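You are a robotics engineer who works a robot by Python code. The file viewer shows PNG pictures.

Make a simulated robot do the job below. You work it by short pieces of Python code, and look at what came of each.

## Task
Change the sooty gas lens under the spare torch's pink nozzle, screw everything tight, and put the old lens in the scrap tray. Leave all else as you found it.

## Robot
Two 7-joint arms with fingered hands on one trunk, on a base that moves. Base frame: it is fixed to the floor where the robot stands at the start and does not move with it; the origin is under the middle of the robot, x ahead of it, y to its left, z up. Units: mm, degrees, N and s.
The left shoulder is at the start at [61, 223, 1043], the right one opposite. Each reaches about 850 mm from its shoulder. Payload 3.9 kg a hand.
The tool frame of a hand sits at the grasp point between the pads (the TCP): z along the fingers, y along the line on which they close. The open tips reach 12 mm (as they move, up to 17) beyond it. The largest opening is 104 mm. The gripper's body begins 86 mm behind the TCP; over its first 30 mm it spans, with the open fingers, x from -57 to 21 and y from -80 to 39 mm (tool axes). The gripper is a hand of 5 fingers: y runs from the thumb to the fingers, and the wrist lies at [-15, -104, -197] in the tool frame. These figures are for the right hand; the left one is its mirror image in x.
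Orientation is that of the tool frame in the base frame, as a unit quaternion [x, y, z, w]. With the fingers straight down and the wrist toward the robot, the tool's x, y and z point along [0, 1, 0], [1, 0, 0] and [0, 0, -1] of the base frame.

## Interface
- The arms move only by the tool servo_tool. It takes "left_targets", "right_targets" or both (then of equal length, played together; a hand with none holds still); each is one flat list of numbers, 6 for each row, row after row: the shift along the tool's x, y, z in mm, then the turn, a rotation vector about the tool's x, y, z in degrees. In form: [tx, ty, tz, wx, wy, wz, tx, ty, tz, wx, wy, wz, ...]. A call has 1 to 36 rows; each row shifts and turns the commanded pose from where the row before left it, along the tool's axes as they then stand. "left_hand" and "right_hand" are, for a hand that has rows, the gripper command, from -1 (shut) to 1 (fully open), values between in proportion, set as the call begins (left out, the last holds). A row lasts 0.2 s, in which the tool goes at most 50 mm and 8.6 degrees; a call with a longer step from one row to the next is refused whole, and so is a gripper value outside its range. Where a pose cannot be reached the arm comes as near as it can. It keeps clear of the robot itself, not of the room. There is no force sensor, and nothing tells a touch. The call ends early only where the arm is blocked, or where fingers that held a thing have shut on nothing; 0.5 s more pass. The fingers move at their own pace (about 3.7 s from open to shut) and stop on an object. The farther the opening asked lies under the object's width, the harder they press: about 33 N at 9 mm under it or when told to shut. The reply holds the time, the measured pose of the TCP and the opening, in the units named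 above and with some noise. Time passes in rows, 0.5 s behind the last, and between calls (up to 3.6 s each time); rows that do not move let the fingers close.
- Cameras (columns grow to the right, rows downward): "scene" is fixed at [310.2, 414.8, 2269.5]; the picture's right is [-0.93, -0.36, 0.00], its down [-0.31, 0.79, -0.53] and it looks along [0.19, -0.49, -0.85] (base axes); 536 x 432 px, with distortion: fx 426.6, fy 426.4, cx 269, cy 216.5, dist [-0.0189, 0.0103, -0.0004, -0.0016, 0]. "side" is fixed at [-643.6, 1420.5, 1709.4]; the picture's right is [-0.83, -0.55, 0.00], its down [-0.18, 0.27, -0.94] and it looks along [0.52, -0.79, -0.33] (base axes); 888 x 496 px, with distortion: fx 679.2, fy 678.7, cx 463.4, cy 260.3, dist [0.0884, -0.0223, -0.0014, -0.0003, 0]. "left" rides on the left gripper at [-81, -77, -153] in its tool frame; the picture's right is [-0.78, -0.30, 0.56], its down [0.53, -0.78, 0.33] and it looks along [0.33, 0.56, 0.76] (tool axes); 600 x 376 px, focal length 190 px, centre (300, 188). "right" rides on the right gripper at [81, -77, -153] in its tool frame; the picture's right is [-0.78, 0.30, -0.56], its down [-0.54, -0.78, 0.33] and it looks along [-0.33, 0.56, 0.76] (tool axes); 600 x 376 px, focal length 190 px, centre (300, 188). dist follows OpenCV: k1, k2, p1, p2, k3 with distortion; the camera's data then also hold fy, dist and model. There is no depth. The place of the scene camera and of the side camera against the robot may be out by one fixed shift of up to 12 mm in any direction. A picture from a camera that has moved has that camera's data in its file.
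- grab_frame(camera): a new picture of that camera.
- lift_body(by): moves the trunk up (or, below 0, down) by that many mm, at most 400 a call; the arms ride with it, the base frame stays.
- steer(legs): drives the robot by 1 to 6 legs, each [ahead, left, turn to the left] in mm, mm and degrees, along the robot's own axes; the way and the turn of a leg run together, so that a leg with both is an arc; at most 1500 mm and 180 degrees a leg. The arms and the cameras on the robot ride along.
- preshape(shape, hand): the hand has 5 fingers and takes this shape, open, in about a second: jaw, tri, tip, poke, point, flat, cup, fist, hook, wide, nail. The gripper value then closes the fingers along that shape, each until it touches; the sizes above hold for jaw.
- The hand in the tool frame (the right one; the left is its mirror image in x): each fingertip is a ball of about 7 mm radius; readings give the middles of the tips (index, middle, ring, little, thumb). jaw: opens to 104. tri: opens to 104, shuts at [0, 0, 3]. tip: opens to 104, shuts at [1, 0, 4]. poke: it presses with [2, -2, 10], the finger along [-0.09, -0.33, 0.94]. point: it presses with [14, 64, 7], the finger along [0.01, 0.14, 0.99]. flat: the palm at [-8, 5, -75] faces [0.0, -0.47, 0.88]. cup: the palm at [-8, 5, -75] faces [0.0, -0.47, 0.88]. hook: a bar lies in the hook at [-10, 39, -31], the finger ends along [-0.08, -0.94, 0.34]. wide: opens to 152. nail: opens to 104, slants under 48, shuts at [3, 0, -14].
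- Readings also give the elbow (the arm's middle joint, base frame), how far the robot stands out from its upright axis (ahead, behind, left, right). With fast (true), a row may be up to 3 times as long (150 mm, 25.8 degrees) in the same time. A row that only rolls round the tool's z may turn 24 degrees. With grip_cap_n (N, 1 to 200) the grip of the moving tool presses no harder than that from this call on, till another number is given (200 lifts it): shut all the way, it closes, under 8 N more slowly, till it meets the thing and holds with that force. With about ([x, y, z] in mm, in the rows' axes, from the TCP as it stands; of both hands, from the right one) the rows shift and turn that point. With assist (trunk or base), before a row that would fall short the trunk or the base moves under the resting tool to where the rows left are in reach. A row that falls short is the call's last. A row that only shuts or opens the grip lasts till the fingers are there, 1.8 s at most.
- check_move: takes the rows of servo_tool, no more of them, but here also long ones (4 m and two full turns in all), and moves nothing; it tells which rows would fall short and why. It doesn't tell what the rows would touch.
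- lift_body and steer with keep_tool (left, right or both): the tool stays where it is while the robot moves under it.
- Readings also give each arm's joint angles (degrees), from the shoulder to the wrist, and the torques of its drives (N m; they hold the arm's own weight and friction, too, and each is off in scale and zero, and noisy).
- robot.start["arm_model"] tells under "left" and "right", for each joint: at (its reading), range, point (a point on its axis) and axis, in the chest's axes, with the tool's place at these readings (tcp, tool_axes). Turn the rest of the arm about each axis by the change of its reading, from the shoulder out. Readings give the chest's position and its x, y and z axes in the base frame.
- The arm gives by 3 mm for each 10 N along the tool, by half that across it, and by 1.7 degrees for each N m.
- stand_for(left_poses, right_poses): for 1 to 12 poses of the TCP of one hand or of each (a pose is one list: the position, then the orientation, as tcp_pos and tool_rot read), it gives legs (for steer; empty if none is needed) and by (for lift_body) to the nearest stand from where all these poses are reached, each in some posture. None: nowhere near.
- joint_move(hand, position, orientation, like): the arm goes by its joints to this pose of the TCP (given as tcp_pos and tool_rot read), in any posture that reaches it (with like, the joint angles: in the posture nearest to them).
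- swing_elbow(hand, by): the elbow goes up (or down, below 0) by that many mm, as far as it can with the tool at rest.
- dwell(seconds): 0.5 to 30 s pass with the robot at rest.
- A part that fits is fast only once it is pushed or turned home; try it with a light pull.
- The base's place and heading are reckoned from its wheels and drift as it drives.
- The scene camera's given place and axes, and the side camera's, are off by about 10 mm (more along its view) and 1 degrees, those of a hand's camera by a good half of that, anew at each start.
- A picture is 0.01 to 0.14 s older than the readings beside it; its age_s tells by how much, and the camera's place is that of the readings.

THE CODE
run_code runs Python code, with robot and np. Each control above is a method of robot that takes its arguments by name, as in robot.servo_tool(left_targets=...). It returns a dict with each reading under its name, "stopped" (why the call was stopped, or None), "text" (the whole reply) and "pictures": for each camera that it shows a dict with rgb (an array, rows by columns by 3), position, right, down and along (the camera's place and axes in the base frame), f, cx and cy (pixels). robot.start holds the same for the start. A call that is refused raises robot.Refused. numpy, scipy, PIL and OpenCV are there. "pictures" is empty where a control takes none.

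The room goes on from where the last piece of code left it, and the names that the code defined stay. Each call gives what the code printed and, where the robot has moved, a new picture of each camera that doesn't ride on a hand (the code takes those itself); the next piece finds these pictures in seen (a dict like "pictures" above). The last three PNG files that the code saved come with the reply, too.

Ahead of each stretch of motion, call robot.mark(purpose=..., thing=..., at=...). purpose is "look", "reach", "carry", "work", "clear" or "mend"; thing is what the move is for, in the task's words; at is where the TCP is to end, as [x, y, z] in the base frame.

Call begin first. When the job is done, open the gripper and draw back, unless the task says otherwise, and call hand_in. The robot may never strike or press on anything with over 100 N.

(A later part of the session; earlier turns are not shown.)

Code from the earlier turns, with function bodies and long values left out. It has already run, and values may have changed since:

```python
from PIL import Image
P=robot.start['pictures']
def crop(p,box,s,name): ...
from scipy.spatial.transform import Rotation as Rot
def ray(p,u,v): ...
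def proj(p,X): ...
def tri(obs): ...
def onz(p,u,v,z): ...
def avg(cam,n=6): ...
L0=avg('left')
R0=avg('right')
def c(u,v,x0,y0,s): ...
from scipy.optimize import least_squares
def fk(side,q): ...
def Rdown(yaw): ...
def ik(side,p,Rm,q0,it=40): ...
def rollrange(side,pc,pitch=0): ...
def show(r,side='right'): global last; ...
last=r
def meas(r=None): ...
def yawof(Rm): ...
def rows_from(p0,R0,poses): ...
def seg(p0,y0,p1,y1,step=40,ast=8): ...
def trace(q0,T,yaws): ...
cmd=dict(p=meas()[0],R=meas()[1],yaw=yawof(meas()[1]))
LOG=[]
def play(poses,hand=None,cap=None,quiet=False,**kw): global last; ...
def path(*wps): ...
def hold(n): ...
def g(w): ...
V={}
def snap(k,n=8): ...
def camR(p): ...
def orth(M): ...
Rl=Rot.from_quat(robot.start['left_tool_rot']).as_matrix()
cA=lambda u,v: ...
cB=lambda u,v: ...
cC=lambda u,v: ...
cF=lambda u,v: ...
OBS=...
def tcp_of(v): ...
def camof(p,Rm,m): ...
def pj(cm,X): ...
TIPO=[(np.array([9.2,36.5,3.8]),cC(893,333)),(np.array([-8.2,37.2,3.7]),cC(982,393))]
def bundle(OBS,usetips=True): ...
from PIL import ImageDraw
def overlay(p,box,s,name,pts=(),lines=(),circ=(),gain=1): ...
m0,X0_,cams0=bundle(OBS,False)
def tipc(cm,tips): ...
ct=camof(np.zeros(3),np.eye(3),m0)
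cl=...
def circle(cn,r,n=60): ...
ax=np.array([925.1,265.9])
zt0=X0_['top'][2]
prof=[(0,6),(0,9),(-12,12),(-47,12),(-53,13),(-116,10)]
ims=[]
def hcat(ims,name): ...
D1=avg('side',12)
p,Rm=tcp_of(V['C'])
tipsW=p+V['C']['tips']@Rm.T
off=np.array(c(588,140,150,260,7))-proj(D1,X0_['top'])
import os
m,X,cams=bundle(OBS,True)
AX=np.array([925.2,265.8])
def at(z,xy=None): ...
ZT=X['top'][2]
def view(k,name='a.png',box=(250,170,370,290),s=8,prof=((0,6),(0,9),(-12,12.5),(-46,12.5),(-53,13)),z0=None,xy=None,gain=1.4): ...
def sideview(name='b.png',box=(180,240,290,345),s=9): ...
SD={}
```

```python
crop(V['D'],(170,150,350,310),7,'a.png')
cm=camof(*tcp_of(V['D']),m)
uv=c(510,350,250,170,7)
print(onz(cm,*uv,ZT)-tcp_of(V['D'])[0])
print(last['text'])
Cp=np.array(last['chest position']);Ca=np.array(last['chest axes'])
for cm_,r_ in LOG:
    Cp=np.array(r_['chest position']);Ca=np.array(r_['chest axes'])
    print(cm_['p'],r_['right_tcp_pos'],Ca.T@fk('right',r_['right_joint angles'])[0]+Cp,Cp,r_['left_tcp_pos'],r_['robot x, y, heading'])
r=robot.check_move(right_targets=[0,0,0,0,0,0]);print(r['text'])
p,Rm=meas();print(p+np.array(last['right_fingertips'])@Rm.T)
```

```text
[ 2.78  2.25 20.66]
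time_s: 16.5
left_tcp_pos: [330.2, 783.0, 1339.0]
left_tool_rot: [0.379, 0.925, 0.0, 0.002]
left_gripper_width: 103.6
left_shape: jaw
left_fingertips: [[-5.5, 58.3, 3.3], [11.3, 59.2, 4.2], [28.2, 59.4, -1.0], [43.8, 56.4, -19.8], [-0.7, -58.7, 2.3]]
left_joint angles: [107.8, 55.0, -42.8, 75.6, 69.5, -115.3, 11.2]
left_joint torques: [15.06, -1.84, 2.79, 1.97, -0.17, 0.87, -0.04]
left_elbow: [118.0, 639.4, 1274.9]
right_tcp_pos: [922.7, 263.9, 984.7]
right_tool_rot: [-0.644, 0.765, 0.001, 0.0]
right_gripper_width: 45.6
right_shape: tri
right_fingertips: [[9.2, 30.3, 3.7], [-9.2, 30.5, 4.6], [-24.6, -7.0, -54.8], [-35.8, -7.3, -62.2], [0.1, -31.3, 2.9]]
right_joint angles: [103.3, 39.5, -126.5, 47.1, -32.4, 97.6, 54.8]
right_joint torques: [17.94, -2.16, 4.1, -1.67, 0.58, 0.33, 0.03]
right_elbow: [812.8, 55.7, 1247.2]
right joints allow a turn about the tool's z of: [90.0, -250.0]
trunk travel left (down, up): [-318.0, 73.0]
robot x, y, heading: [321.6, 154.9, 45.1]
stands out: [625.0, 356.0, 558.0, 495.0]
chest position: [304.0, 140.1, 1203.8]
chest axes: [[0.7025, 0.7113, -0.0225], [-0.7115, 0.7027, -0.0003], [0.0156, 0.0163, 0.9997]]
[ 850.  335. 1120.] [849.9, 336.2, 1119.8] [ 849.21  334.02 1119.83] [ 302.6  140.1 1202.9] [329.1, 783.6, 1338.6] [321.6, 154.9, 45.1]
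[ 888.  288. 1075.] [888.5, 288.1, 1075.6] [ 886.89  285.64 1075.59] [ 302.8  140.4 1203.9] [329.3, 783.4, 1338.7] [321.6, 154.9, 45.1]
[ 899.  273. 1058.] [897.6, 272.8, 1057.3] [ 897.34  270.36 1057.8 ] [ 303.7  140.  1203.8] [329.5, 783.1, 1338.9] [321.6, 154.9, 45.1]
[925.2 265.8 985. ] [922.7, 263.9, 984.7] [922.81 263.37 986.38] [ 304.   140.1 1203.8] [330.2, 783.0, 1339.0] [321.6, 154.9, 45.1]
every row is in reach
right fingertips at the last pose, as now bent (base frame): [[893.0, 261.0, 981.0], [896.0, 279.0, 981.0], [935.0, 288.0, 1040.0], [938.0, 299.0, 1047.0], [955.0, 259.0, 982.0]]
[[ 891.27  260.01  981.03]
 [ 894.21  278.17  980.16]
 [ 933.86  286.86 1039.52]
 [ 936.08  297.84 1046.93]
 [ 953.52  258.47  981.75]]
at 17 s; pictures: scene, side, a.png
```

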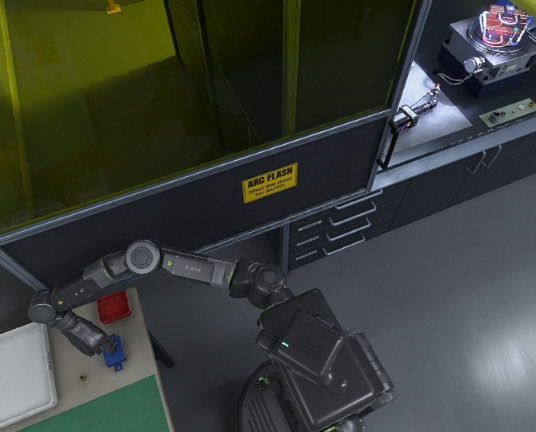

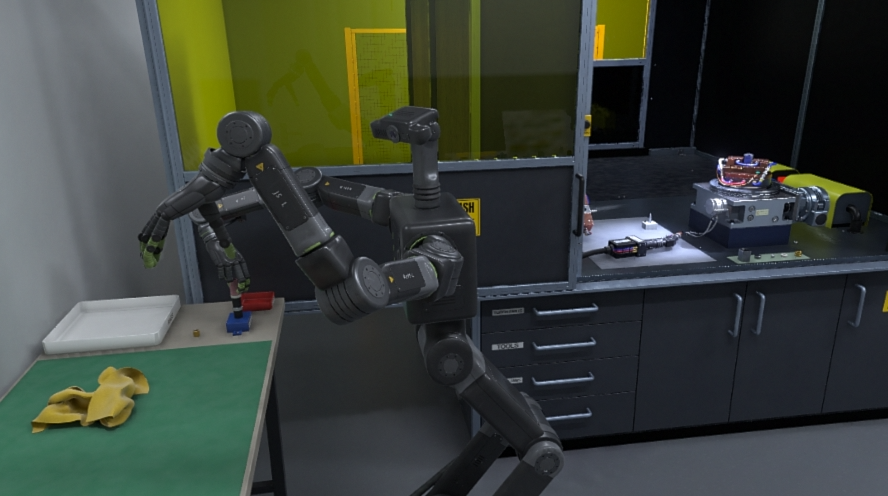

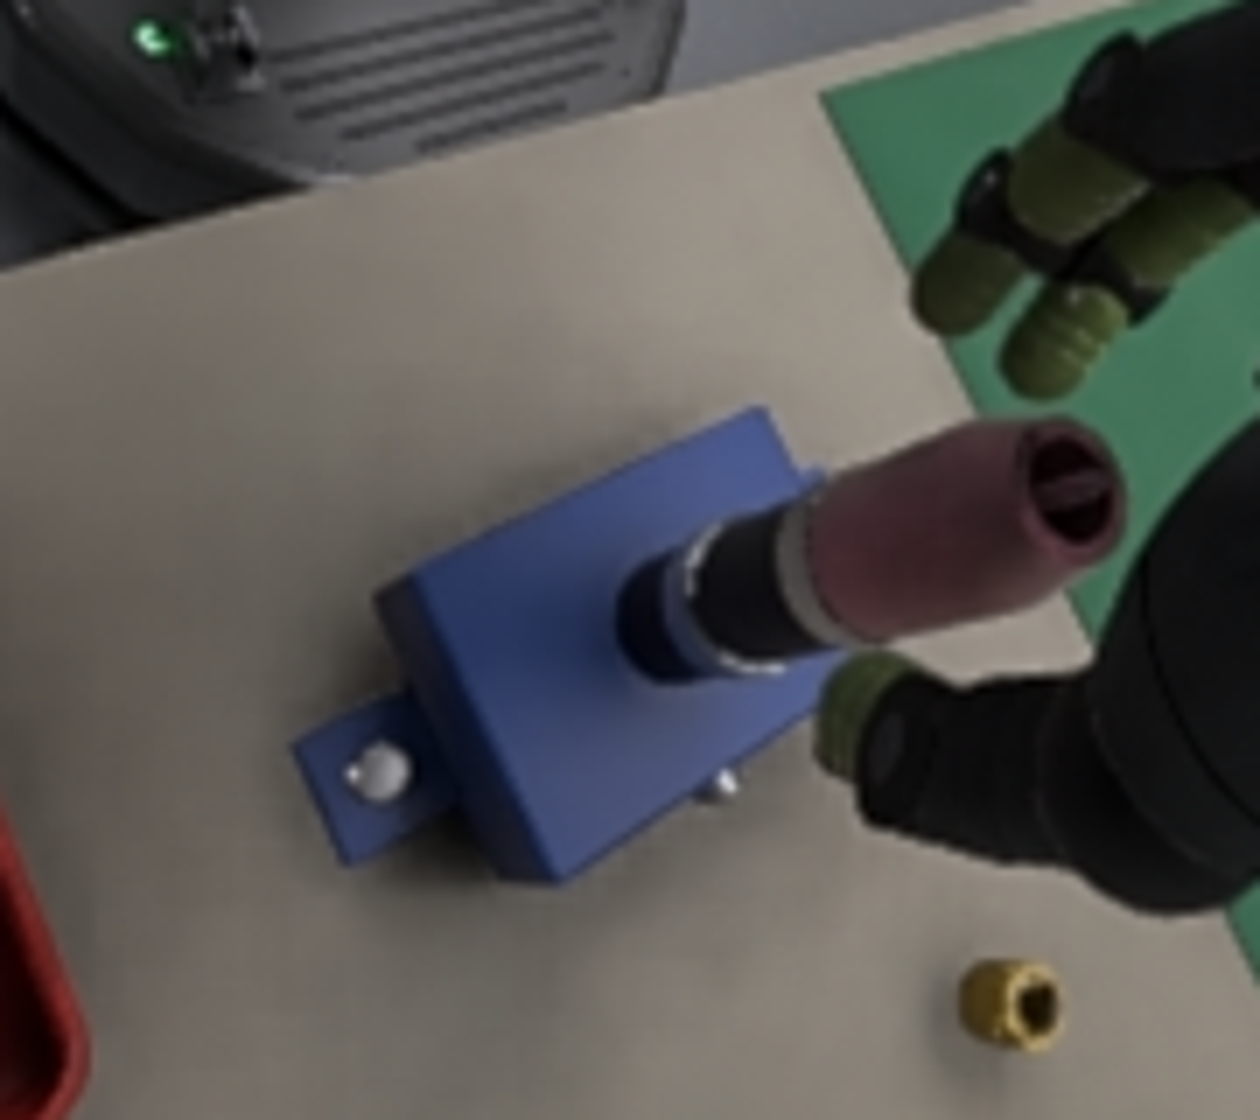

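```python
cD=lambda u,v:c(u,v,170,150,7)
for k,uv in dict(top=c(510,350,250,170,7),lens=cD(1036,1006),s2=cD(381,772),c1=cD(562,884),c3=cD(763,404),c4=cD(413,572),t3=cD(346,870),t4=cD(290,747),mat=cD(820,94)).items(): OBS[k]['D']=uv
TIPO+=[(np.array([9.2,30.3,3.7]),cD(954,293)),(np.array([-9.2,30.5,4.6]),cD(1044,357))]
m,X,cams=bundle(OBS,True);ZT=X['top'][2]
print(onz(camof(*tcp_of(V['D']),m),*OBS['top']['D'],ZT)-tcp_of(V['D'])[0])
def ctrl():
    # where the controller thinks the commanded TCP is
    r=robot.check_move(right_targets=[0,0,0,0,0,0]);W=np.array(r['right fingertips at the last pose, as now bent (base frame)'])
    return (W-np.array(last['right_fingertips'])@cmd['R'].T).mean(0)
print(ctrl(),ctrl())
cmd['p']=np.array([923.0,264.0,985.0])
r=play(path((at(985),-190))+[(at(985),Rdown(-190))]*5,hand=-1);snap('E')
print(tcp_of(V['E'])[0],ctrl())
view('E',s=7)
```

```text
cost 13.509349095067822 m [ 2.35 -0.39 11.98 -0.13  0.77  0.81] sd [1.27 1.19 1.32 0.18 0.3  0.3 ]
[[-0.28 -0.07 -0.06  0.01  0.01 -0.02]
 [ 0.1  -0.11 -0.11 -0.01  0.01  0.01]
 [-0.19  0.15  0.16  0.03  0.    0.01]
 [ 0.5   0.09 -0.03 -0.03  0.03 -0.02]
 [-0.01 -0.04  0.04 -0.02 -0.01 -0.  ]]
top [ 924.84  265.45 1005.5 ] [0.56 0.59 0.85]
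lens [976.78 369.6  878.9 ] [0.9  1.36 1.99]
s1 [889.01 303.67 868.59] [0.67 0.82 2.7 ]
s2 [958.79 227.75 870.11] [0.97 0.83 2.36]
c1 [971.67 257.11 891.11] [0.91 0.93 1.88]
c2 [919.59 313.67 887.43] [0.68 0.89 2.46]
c3 [876.81 275.14 890.88] [0.53 0.53 1.85]
c4 [929.79 217.44 891.93] [0.85 0.74 2.22]
t1 [891.64 318.98 864.71] [0.68 0.82 2.67]
t2 [874.41 303.39 865.42] [0.58 0.59 2.25]
t3 [974.15 228.88 863.35] [1.08 0.92 2.46]
t4 [957.13 212.85 864.99] [1.04 0.84 2.54]
mat [774.85 284.79 863.32] [0.81 0.7  2.03]
tips [array([-0.11, -0.52]), array([-0.28, -1.16]), array([-0.31, -0.13]), array([-0.36, -0.23])]
[ 2.98  1.75 20.54]
[924.3  264.8  985.04] [924.3  264.8  985.04]
t 18.3 stopped None pos [926.4, 264.8, 985.7] w 18.7
  yaw 170.2 z axis [-0.07  0.09] q [102.8, 38.7, -126.4, 45.3, -32.3, 98.3, 54.2] elbow [810.3, 59.8, 1243.0]
  tq [17.62, -2.95, 3.89, -2.18, 0.72, 0.55, 0.01] tips [[8.7, 14.2, 4.1], [-8.5, 16.1, 4.2], [-24.4, -7.2, -56.8], [-36.9, -8.0, -63.2], [1.3, -17.6, 3.1]]
  cmd [925.2 265.8 985. ] -190.0 err [ 1.2 -1.   0.7] rot err [0.09 0.07 0.18] w 18.7 None
[925.14 264.86 984.72] [926.63 266.91 985.28]
at 18 s; pictures: scene, side, a.png
```

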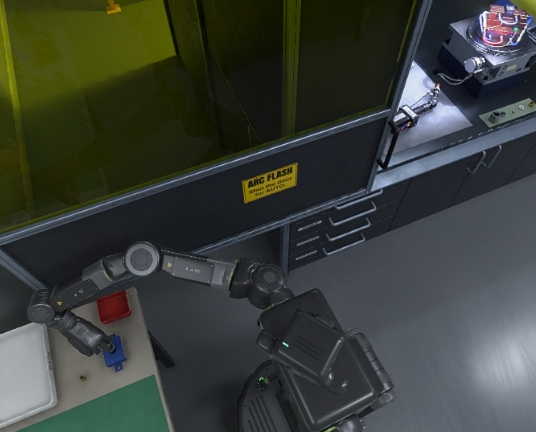

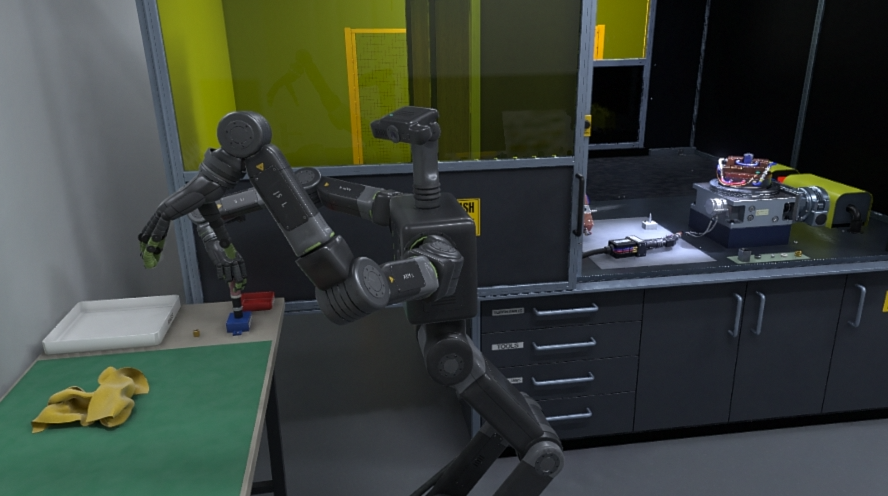

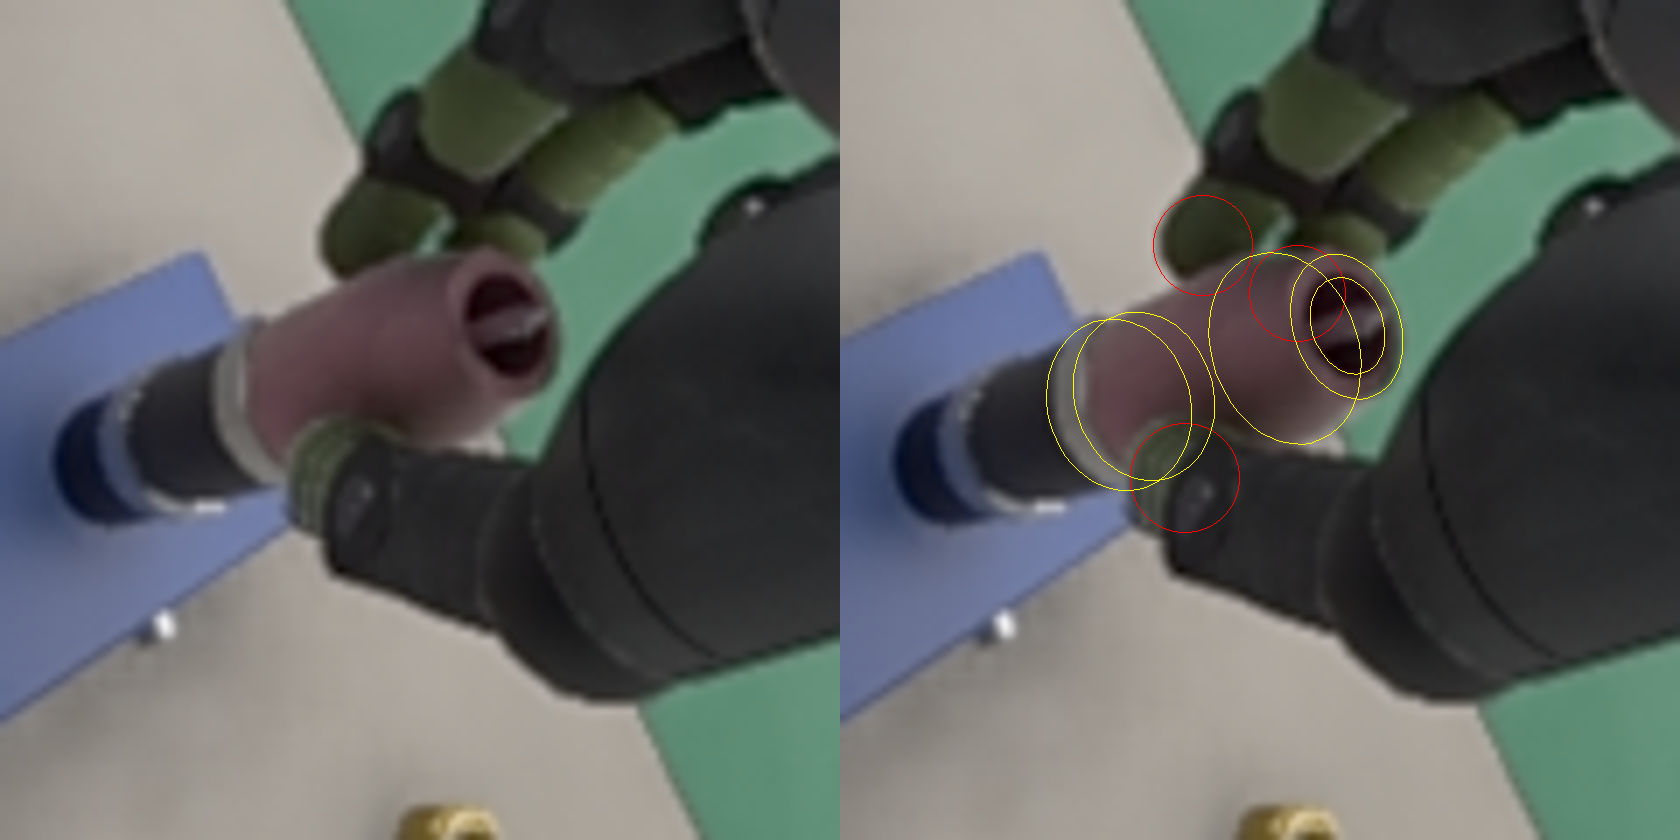

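```python
AX=np.array([925.0,265.5])
robot.mark(purpose='work',thing='pink nozzle',at=[925,266,986])
cmd['p']=np.array([925.9,266.2,985.0])
r=play(path((at(985.3),-130,40,8.58)));snap('F')
print(tcp_of(V['F'])[0],ctrl())
view('F',s=7)
```

```text
t 20.2 stopped None pos [927.9, 266.7, 985.5] w 13.7
  yaw -129.9 z axis [-0.03  0.25] q [102.0, 26.6, -130.0, 42.5, -54.3, 111.7, 3.1] elbow [791.1, 123.2, 1250.3]
  tq [15.99, -3.03, 3.18, -0.5, 1.2, 1.36, -0.13] tips [[9.6, 10.9, 2.7], [-10.1, 14.8, 3.0], [-24.6, -4.3, -66.0], [-36.7, -5.6, -70.4], [1.2, -16.3, 2.1]]
  cmd [925.  265.5 985.3] -130.0 err [2.9 1.2 0.2] rot err [0.25 0.03 0.12] w 13.7 None
[927.55 265.53 984.71] [925.42 265.73 984.68]
at 20 s; pictures: scene, side, a.png
```

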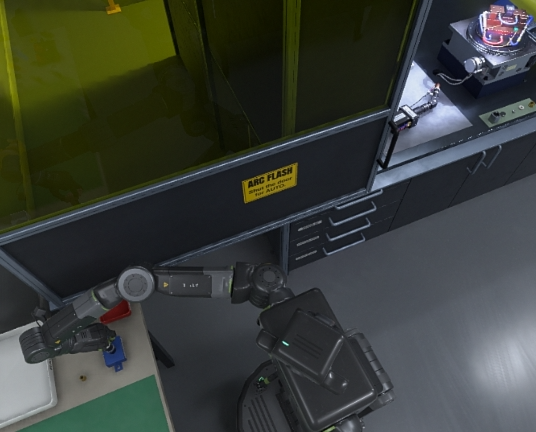

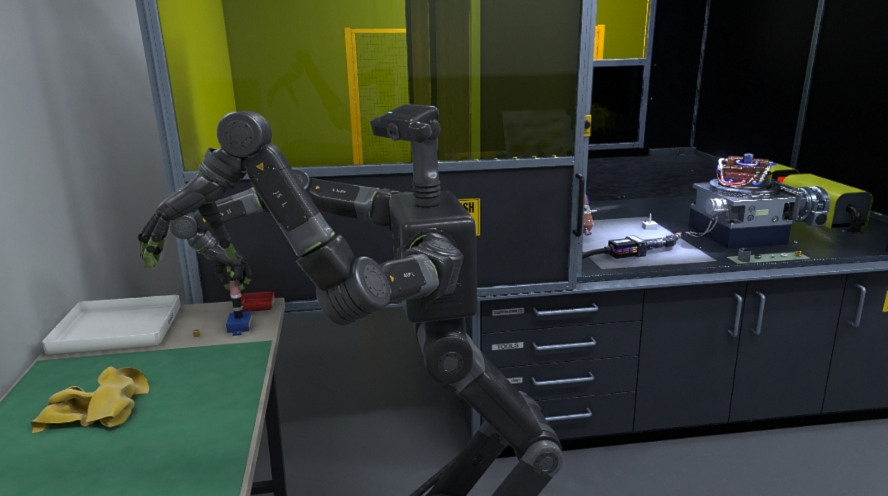

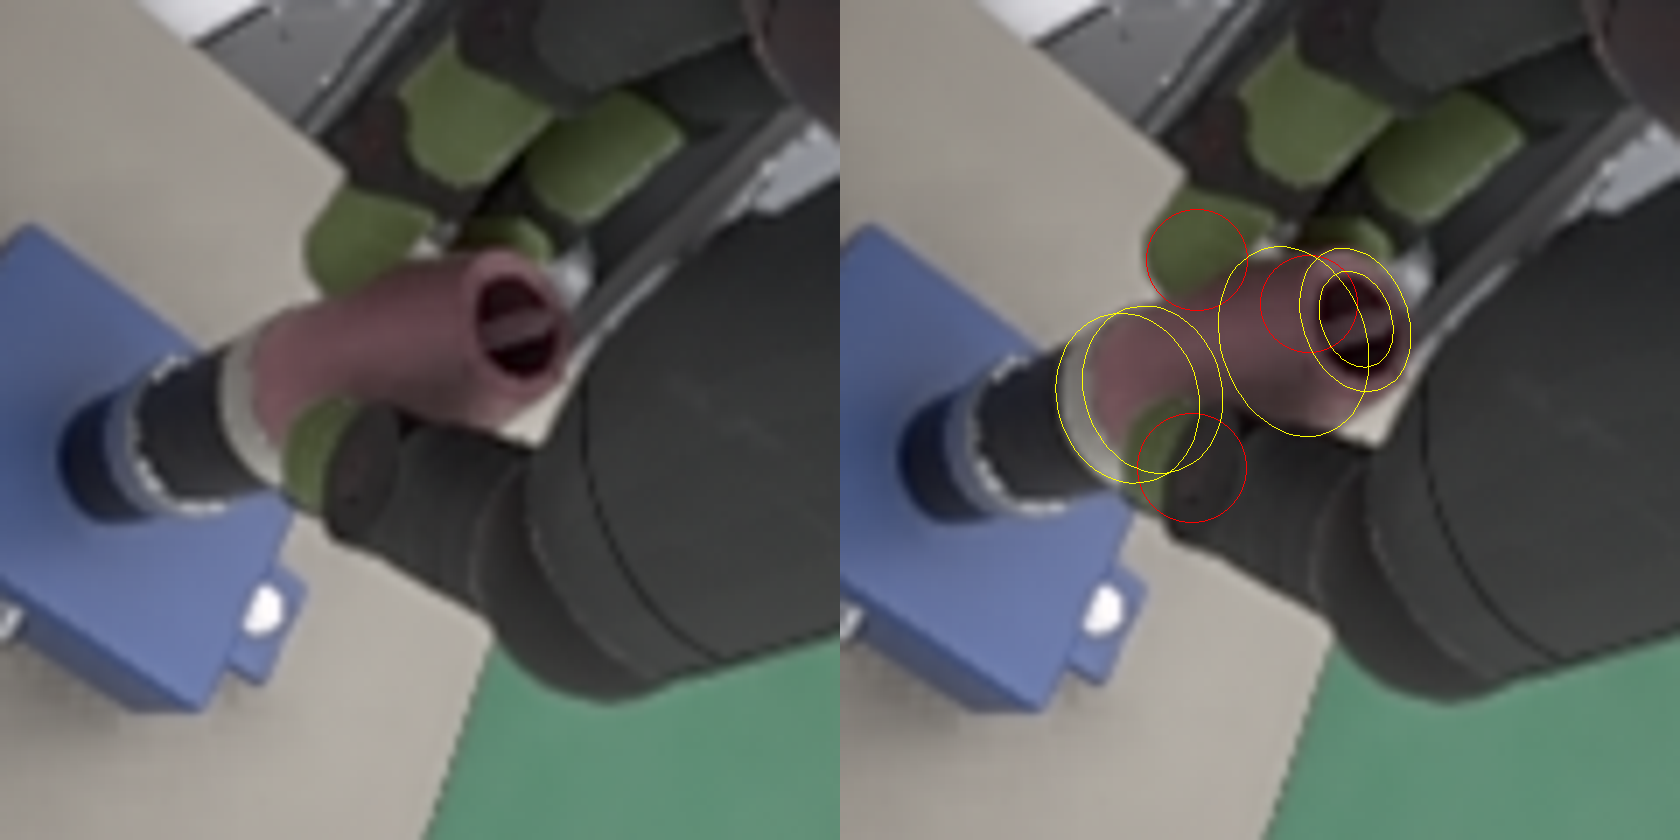

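```python
G=np.array([-1.0,0.8,0])
def onaxis(z,yaw,G_=None,xy=None): return at(z,xy)-Rdown(yaw)@(G if G_ is None else G_)
def turn(y1,z1,ast=12,y0=None,z0=None):
    y0=cmd['yaw'] if y0 is None else y0;z0=cmd['p'][2] if z0 is None else z0
    n=int(np.ceil(abs(y1-y0)/ast-1e-6))
    return [(onaxis(z0+(z1-z0)*k/n,y0+(y1-y0)*k/n),Rdown(y0+(y1-y0)*k/n)) for k in range(1,n+1)]
try: r=play(turn(-10,986.5,12))
except robot.Refused as e:
    print(e);r=play(turn(-10,986.5,8.58))
snap('G');print(tcp_of(V['G'])[0],ctrl(),last['chest position'])
view('G',s=7);SD['G']=sideview()
```

```text
t 22.7 stopped None pos [925.6, 272.4, 986.0] w 14.7
  yaw -9.5 z axis [0.34 0.13] q [114.5, 51.1, -125.0, 104.0, -116.3, 81.3, -69.3] elbow [808.6, -18.1, 1280.3]
  tq [13.66, 0.41, 2.71, -0.87, -0.18, 2.27, -0.3] tips [[8.7, 11.1, 2.9], [-11.1, 16.7, 3.4], [-24.6, -4.3, -66.0], [-36.7, -5.6, -70.4], [-1.4, -15.4, 2.5]]
  cmd [924.39 266.62 986.5 ] -10.0 err [ 1.21  5.78 -0.5 ] rot err [ 0.13 -0.34  0.51] w 14.7 None
[925.69 271.74 984.93] [924.57 266.91 986.08] [303.4, 140.9, 1203.0]
at 23 s; pictures: scene, side, a.png, b.png
```

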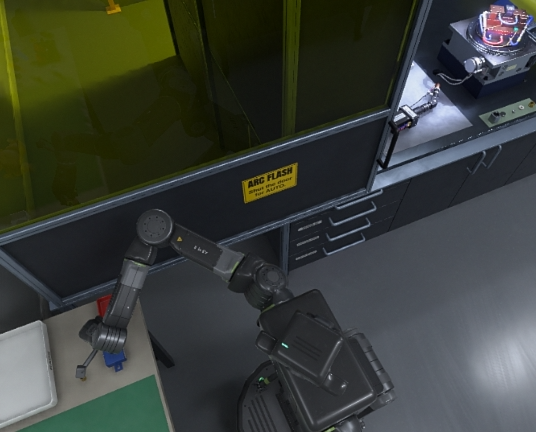

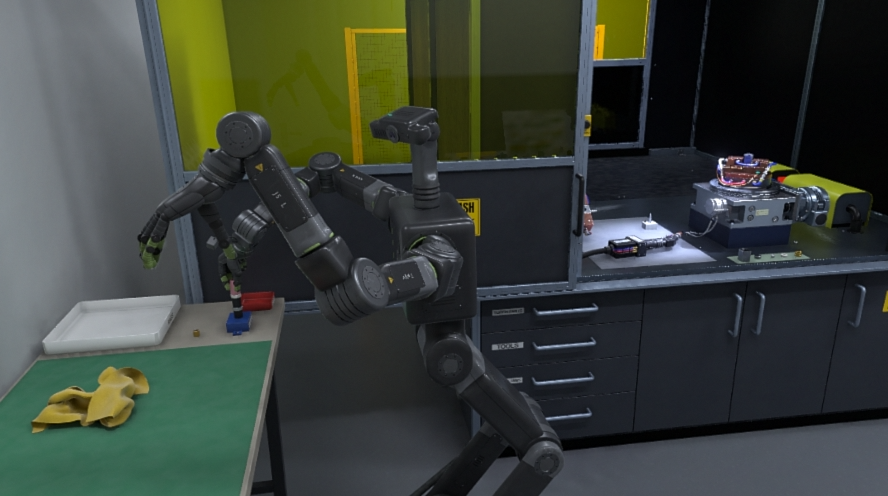

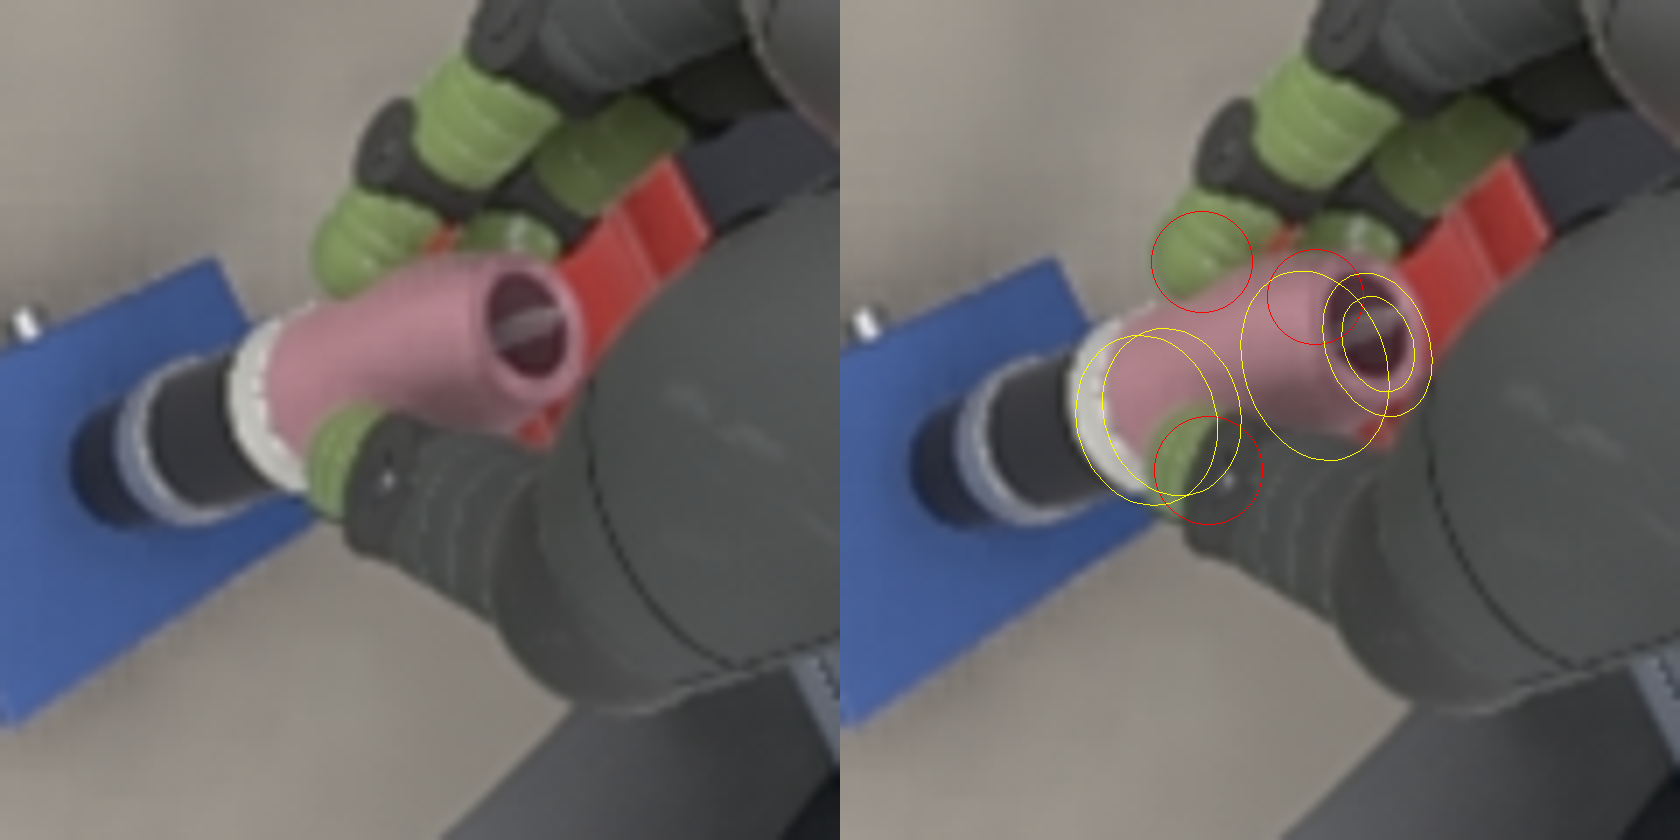

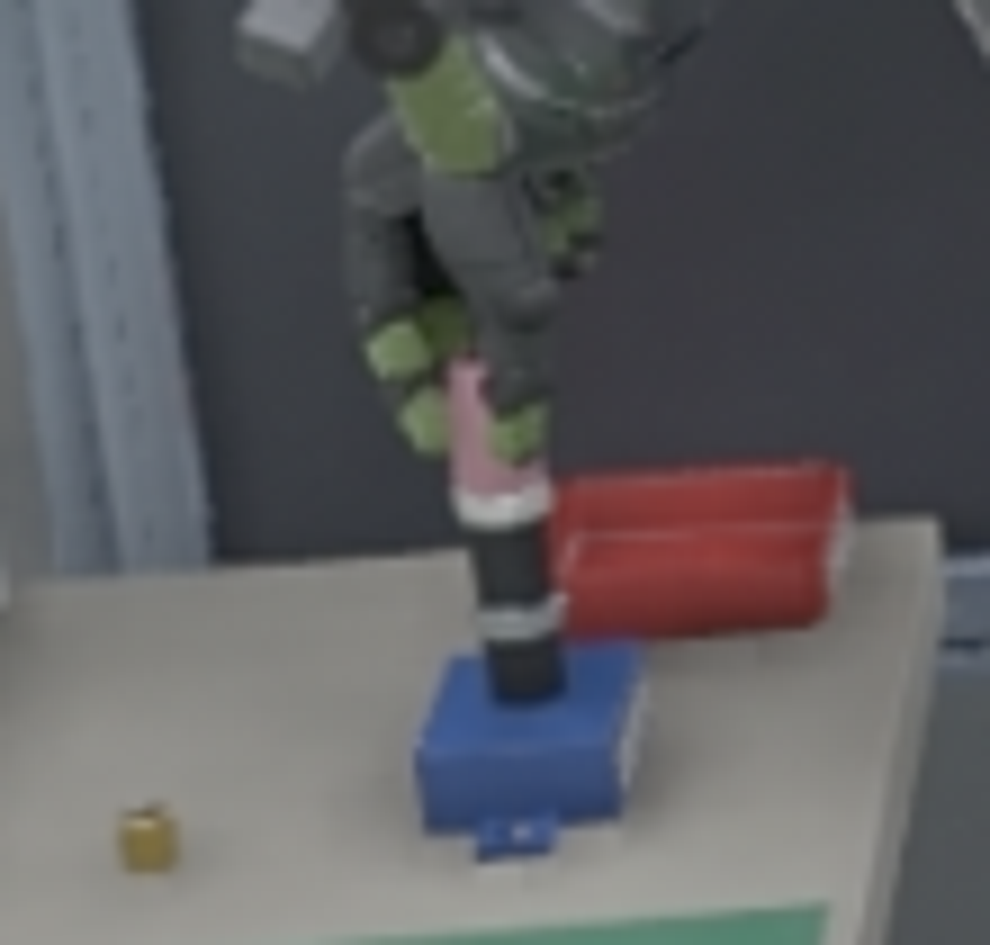

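```python
r=play(path(([925.6,270.5,989.5],-10)),cap=20);snap('H')
print(tcp_of(V['H'])[0],ctrl())
hcat([overlay(V[k],(250,170,370,290),7,'a.png',gain=1.2) for k in 'GH'],'a.png')
crop(V['H'],(150,150,350,330),7,'b.png')
crop(V['F'],(130,150,350,350),6,'c.png')
```

```text
t 23.5 stopped None pos [926.2, 271.5, 987.3] w 15.6
  yaw -9.6 z axis [0.01 0.16] q [114.4, 50.9, -124.9, 103.4, -115.9, 81.4, -69.5] elbow [811.1, -16.8, 1278.7]
  tq [14.77, -2.13, 5.47, -1.59, -0.82, 1.8, -0.15] tips [[8.7, 11.1, 2.9], [-11.3, 16.9, 2.8], [-24.6, -4.3, -66.0], [-36.7, -5.6, -70.4], [-0.9, -16.7, 1.8]]
  cmd [925.6 270.5 989.5] -10.0 err [ 0.6  1.  -2.2] rot err [ 0.16 -0.01  0.43] w 15.6 None
[924.8  272.05 985.54] [925.77 270.81 988.82]
at 23 s; pictures: scene, side, a.png, b.png, c.png
```

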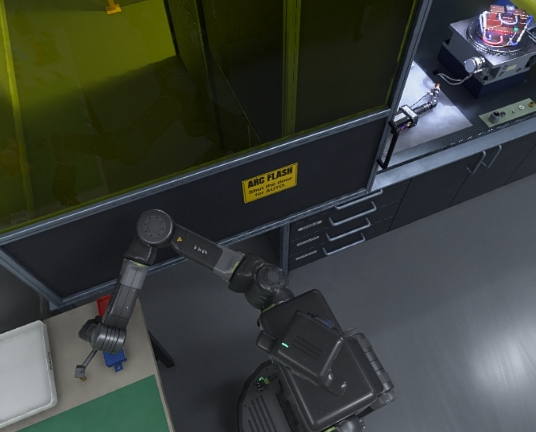

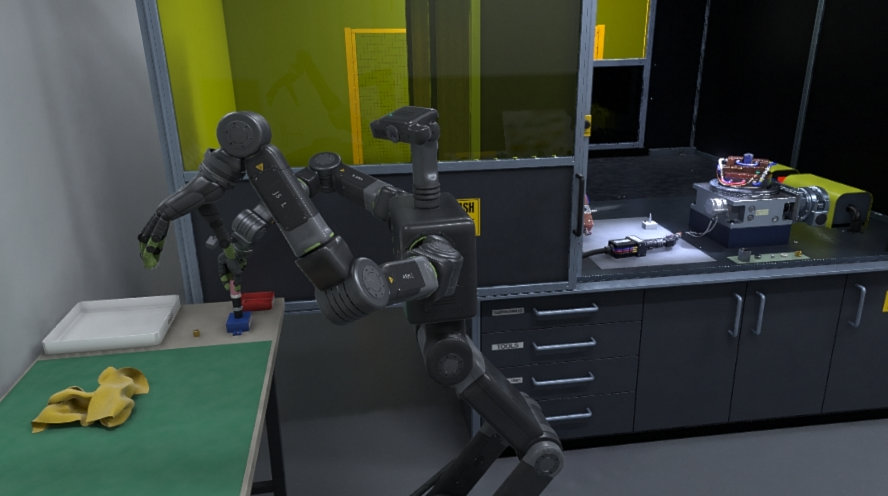

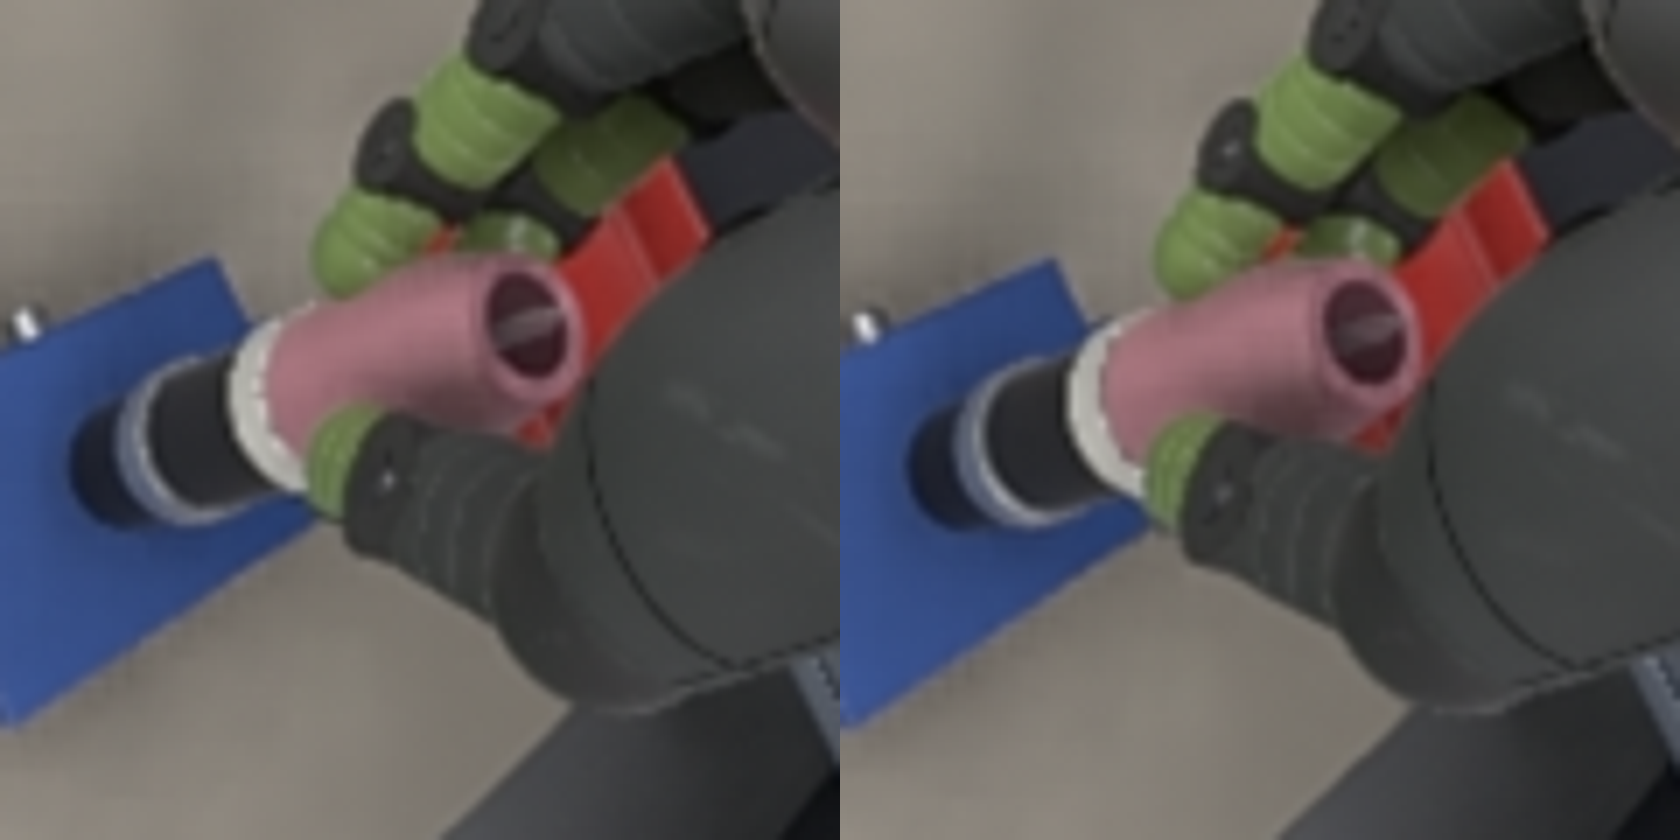

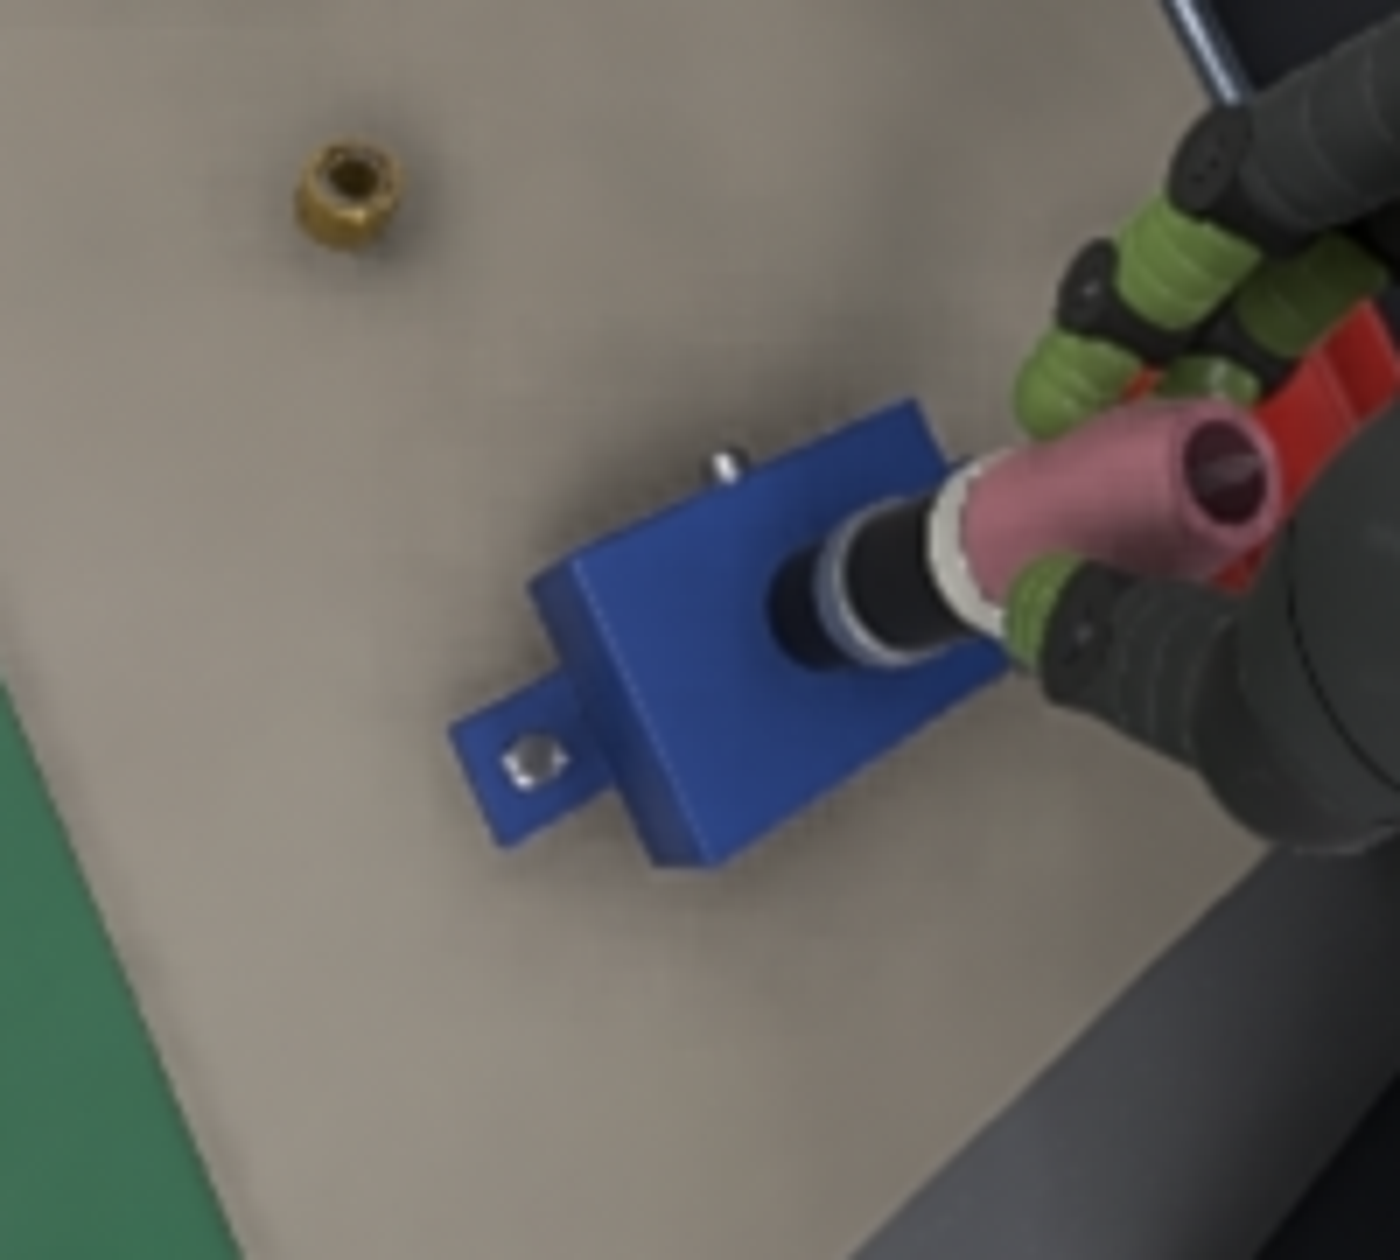

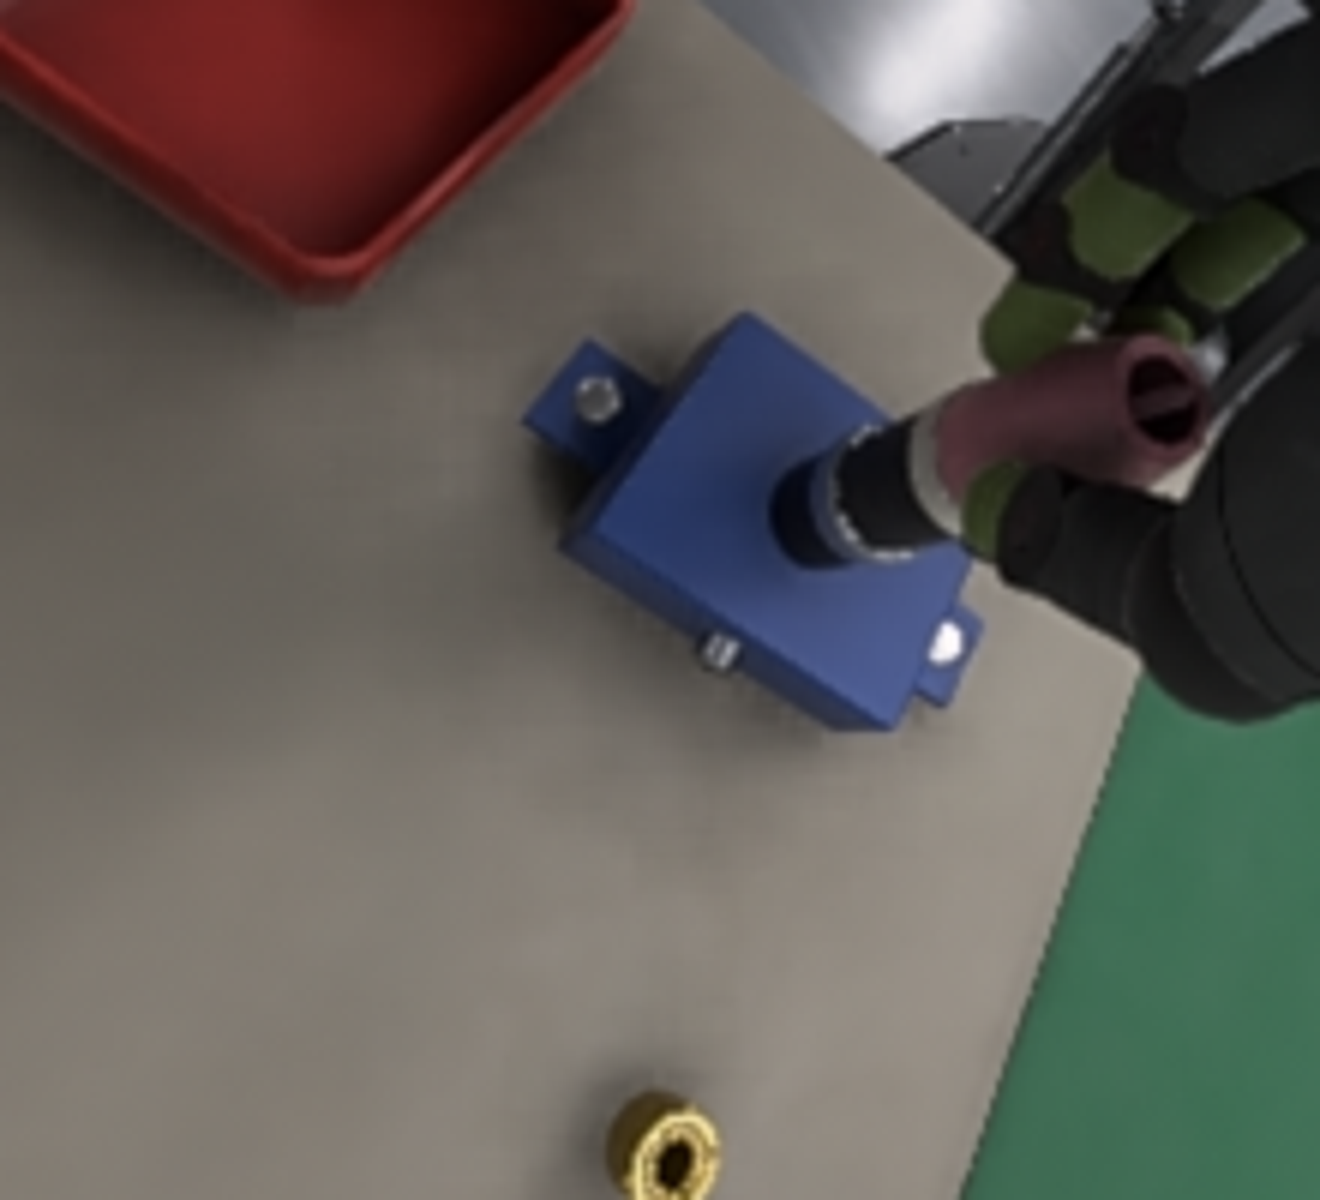

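```python
cH=lambda u,v:c(u,v,150,150,7);cFF=lambda u,v:c(u,v,130,150,6)
for k,uv in dict(lens=cH(353,176),s1=cH(535,760),c1=cH(914,395),c2=cH(573,553),c3=cH(716,868),t1=cH(445,728),t2=cH(503,855)).items(): OBS[k]['H']=uv
for k,uv in dict(top=cFF(1163,404),lens=cFF(675,1161),s1=cFF(945,643),s2=cFF(598,399),c1=cFF(592,531),c2=cFF(894,732),c4=cFF(750,310),t1=cFF(946,711),t2=cFF(987,626),t3=cFF(521,420),t4=cFF(590,337)).items(): OBS[k]['F']=uv
OBS['top']['H']=tuple(np.array(cH(1224,471))+[-0.5,0.15])
def bundle(OBS,sp=0.8,sr=0.12,verbose=True):
    names=list(OBS);views=sorted({v for o in OBS.values() for v in o})
    X0=np.array([tri([(V[v],*uv) for v,uv in OBS[k].items()])[0] for k in names])
    T0={}
    for v in views:
        p,Rm=tcp_of(V[v])
        if 'tcp' in V[v]: p=(p+V[v]['tcp'][0])/2;Rm=orth(Rm+V[v]['tcp'][1])
        T0[v]=(p,Rm)
    def unpack(x):
        m=x[:6];dv=x[6:6+6*len(views)].reshape(-1,6);X=x[6+6*len(views):].reshape(-1,3)
        cams={v:camof(T0[v][0]+d[:3],Rot.from_rotvec(np.radians(d[3:])).as_matrix()@T0[v][1],m) for v,d in zip(views,dv)}
        return m,dv,X,cams
    def res(x):
        m,dv,X,cams=unpack(x)
        out=[m[:3]/[4,4,8],m[3:]/0.7,(dv[:,:3]/sp).ravel(),(dv[:,3:]/sr).ravel()]
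        for k,Xk in zip(names,X):
            for v,uv in OBS[k].items(): out.append((pj(cams[v],Xk)-uv)/(0.2 if k in('top',) else 0.35))
        ct=camof(np.zeros(3),np.eye(3),m)
        for Xt,uv in TIPO: out.append((pj(ct,Xt)-uv)/0.8)
        return np.concatenate(out)
    s=least_squares(res,np.r_[np.zeros(6+6*len(views)),X0.ravel()],loss='soft_l1')
    m,dv,X,cams=unpack(s.x);sd=np.sqrt(np.diag(np.linalg.inv(s.jac.T@s.jac)))
    print('cost',s.cost,'m',m,'sd',sd[:6])
    for v,d in zip(views,dv):print(v,d,T0[v][0]+d[:3])
    for k,Xk,e in zip(names,X,sd[6+6*len(views):].reshape(-1,3)):print(k,Xk,e)
    ct=camof(np.zeros(3),np.eye(3),m);print('tips',[pj(ct,a)-b for a,b in TIPO])
    return m,dict(zip(names,X)),cams
m,X,cams=bundle(OBS);ZT=X['top'][2]
print('block centre',(X['c1']+X['c2']+X['c3']+X['c4'])/4,(X['s1']+X['s2'])/2)
```

```text
cost 22.10813123652285 m [ 1.23 -1.19 10.98  0.12  0.39  0.42] sd [1.01 1.02 1.21 0.18 0.22 0.26]
A [-0.09  0.07 -0.19  0.02 -0.04  0.01] [ 850.01  336.04 1119.38]
B [-0.28  0.13 -0.19 -0.08 -0.    0.  ] [ 887.37  287.66 1075.23]
C [ 0.11  0.03  0.21  0.01  0.   -0.03] [ 897.62  271.68 1056.69]
D [ 0.65  0.95  0.52 -0.06  0.04 -0.05] [922.65 264.69 985.35]
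F [ 0.09 -0.42 -0.11  0.23  0.01  0.1 ] [927.81 265.7  984.99]
H [-0.31 -0.27 -0.42  0.01  0.01 -0.04] [925.19 271.51 986.01]
R1 [-0.04 -0.23  0.22 -0.04 -0.02 -0.01] [ 660.96  428.04 1274.56]
top [ 925.54  267.13 1005.76] [0.49 0.51 0.94]
lens [977.   372.1  877.91] [0.85 1.   1.77]
s1 [889.69 305.06 868.03] [0.54 0.56 1.95]
s2 [960.37 229.32 868.3 ] [0.75 0.77 2.06]
c1 [973.09 258.83 890.4 ] [0.7  0.74 1.67]
c2 [920.67 315.58 890.55] [0.57 0.62 1.71]
c3 [877.53 275.86 890.76] [0.52 0.54 1.71]
c4 [931.03 218.79 890.7 ] [0.74 0.73 1.89]
t1 [891.91 320.71 864.01] [0.56 0.61 1.97]
t2 [874.51 304.61 864.63] [0.58 0.55 1.98]
t3 [975.86 230.34 862.68] [0.81 0.86 2.26]
t4 [958.75 214.17 864.23] [0.81 0.83 2.16]
mat [774.92 284.78 862.31] [0.94 0.8  1.95]
tips [array([-0.  , -0.47]), array([-0.23, -1.03]), array([-0.25, -0.13]), array([-0.36, -0.13])]
block centre [925.58 267.27 890.6 ] [925.03 267.19 868.16]
at 23 s; pictures: none, as the robot has not moved
```

```python
AX=np.array([925.55,267.2]);G=np.array([-1.5,0.7,0])
cmd['p']=cmd['p']+[0.2,0.3,-0.4]
print(robot.check_move(right_targets=rows_from(cmd['p'],cmd['R'],turn(-215,985,21)))['text'].split('\n')[0])
robot.mark(purpose='work',thing='pink nozzle',at=[926,268,988])
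r=play([(onaxis(986.5,-10),Rdown(-10))]*3,hand=g(42))
r=play(turn(-215,985,21));snap('I')
view('I',s=7)
```

```text
every row is in reach
t 25.3 stopped None pos [925.2, 267.2, 987.2] w 43.5
  yaw -10.0 z axis [-0.06  0.25] q [114.4, 51.3, -125.0, 103.7, -116.0, 81.4, -69.3] elbow [808.5, -18.3, 1279.5]
  tq [15.22, -4.23, 5.43, -1.05, -0.64, 0.3, 0.05] tips [[9.4, 28.2, 4.4], [-9.0, 27.5, 4.0], [-24.6, -6.7, -56.1], [-35.6, -7.8, -61.9], [0.1, -29.4, 2.7]]
  cmd [925.12 268.8  986.5 ] -10.0 err [ 0.08 -1.6   0.7 ] rot err [0.25 0.06 0.02] w 43.5 None
t 27.7 stopped None pos [924.7, 264.7, 986.7] w 43.5
  yaw 144.9 z axis [-0.41  0.04] q [102.6, 49.9, -117.1, 58.4, -36.4, 83.7, 79.7] elbow [818.3, -0.2, 1236.6]
  tq [15.46, -1.83, 5.31, -0.86, 0.84, 0.06, 0.03] tips [[9.4, 28.2, 4.4], [-9.0, 27.5, 4.0], [-24.6, -6.7, -56.1], [-37.0, -8.5, -61.9], [0.2, -28.5, 3.1]]
  cmd [925.26 265.57 985.  ] -215.0 err [-0.56 -0.87  1.7 ] rot err [ 0.04  0.41 -0.13] w 43.5 None
at 28 s; pictures: scene, side, a.png
```

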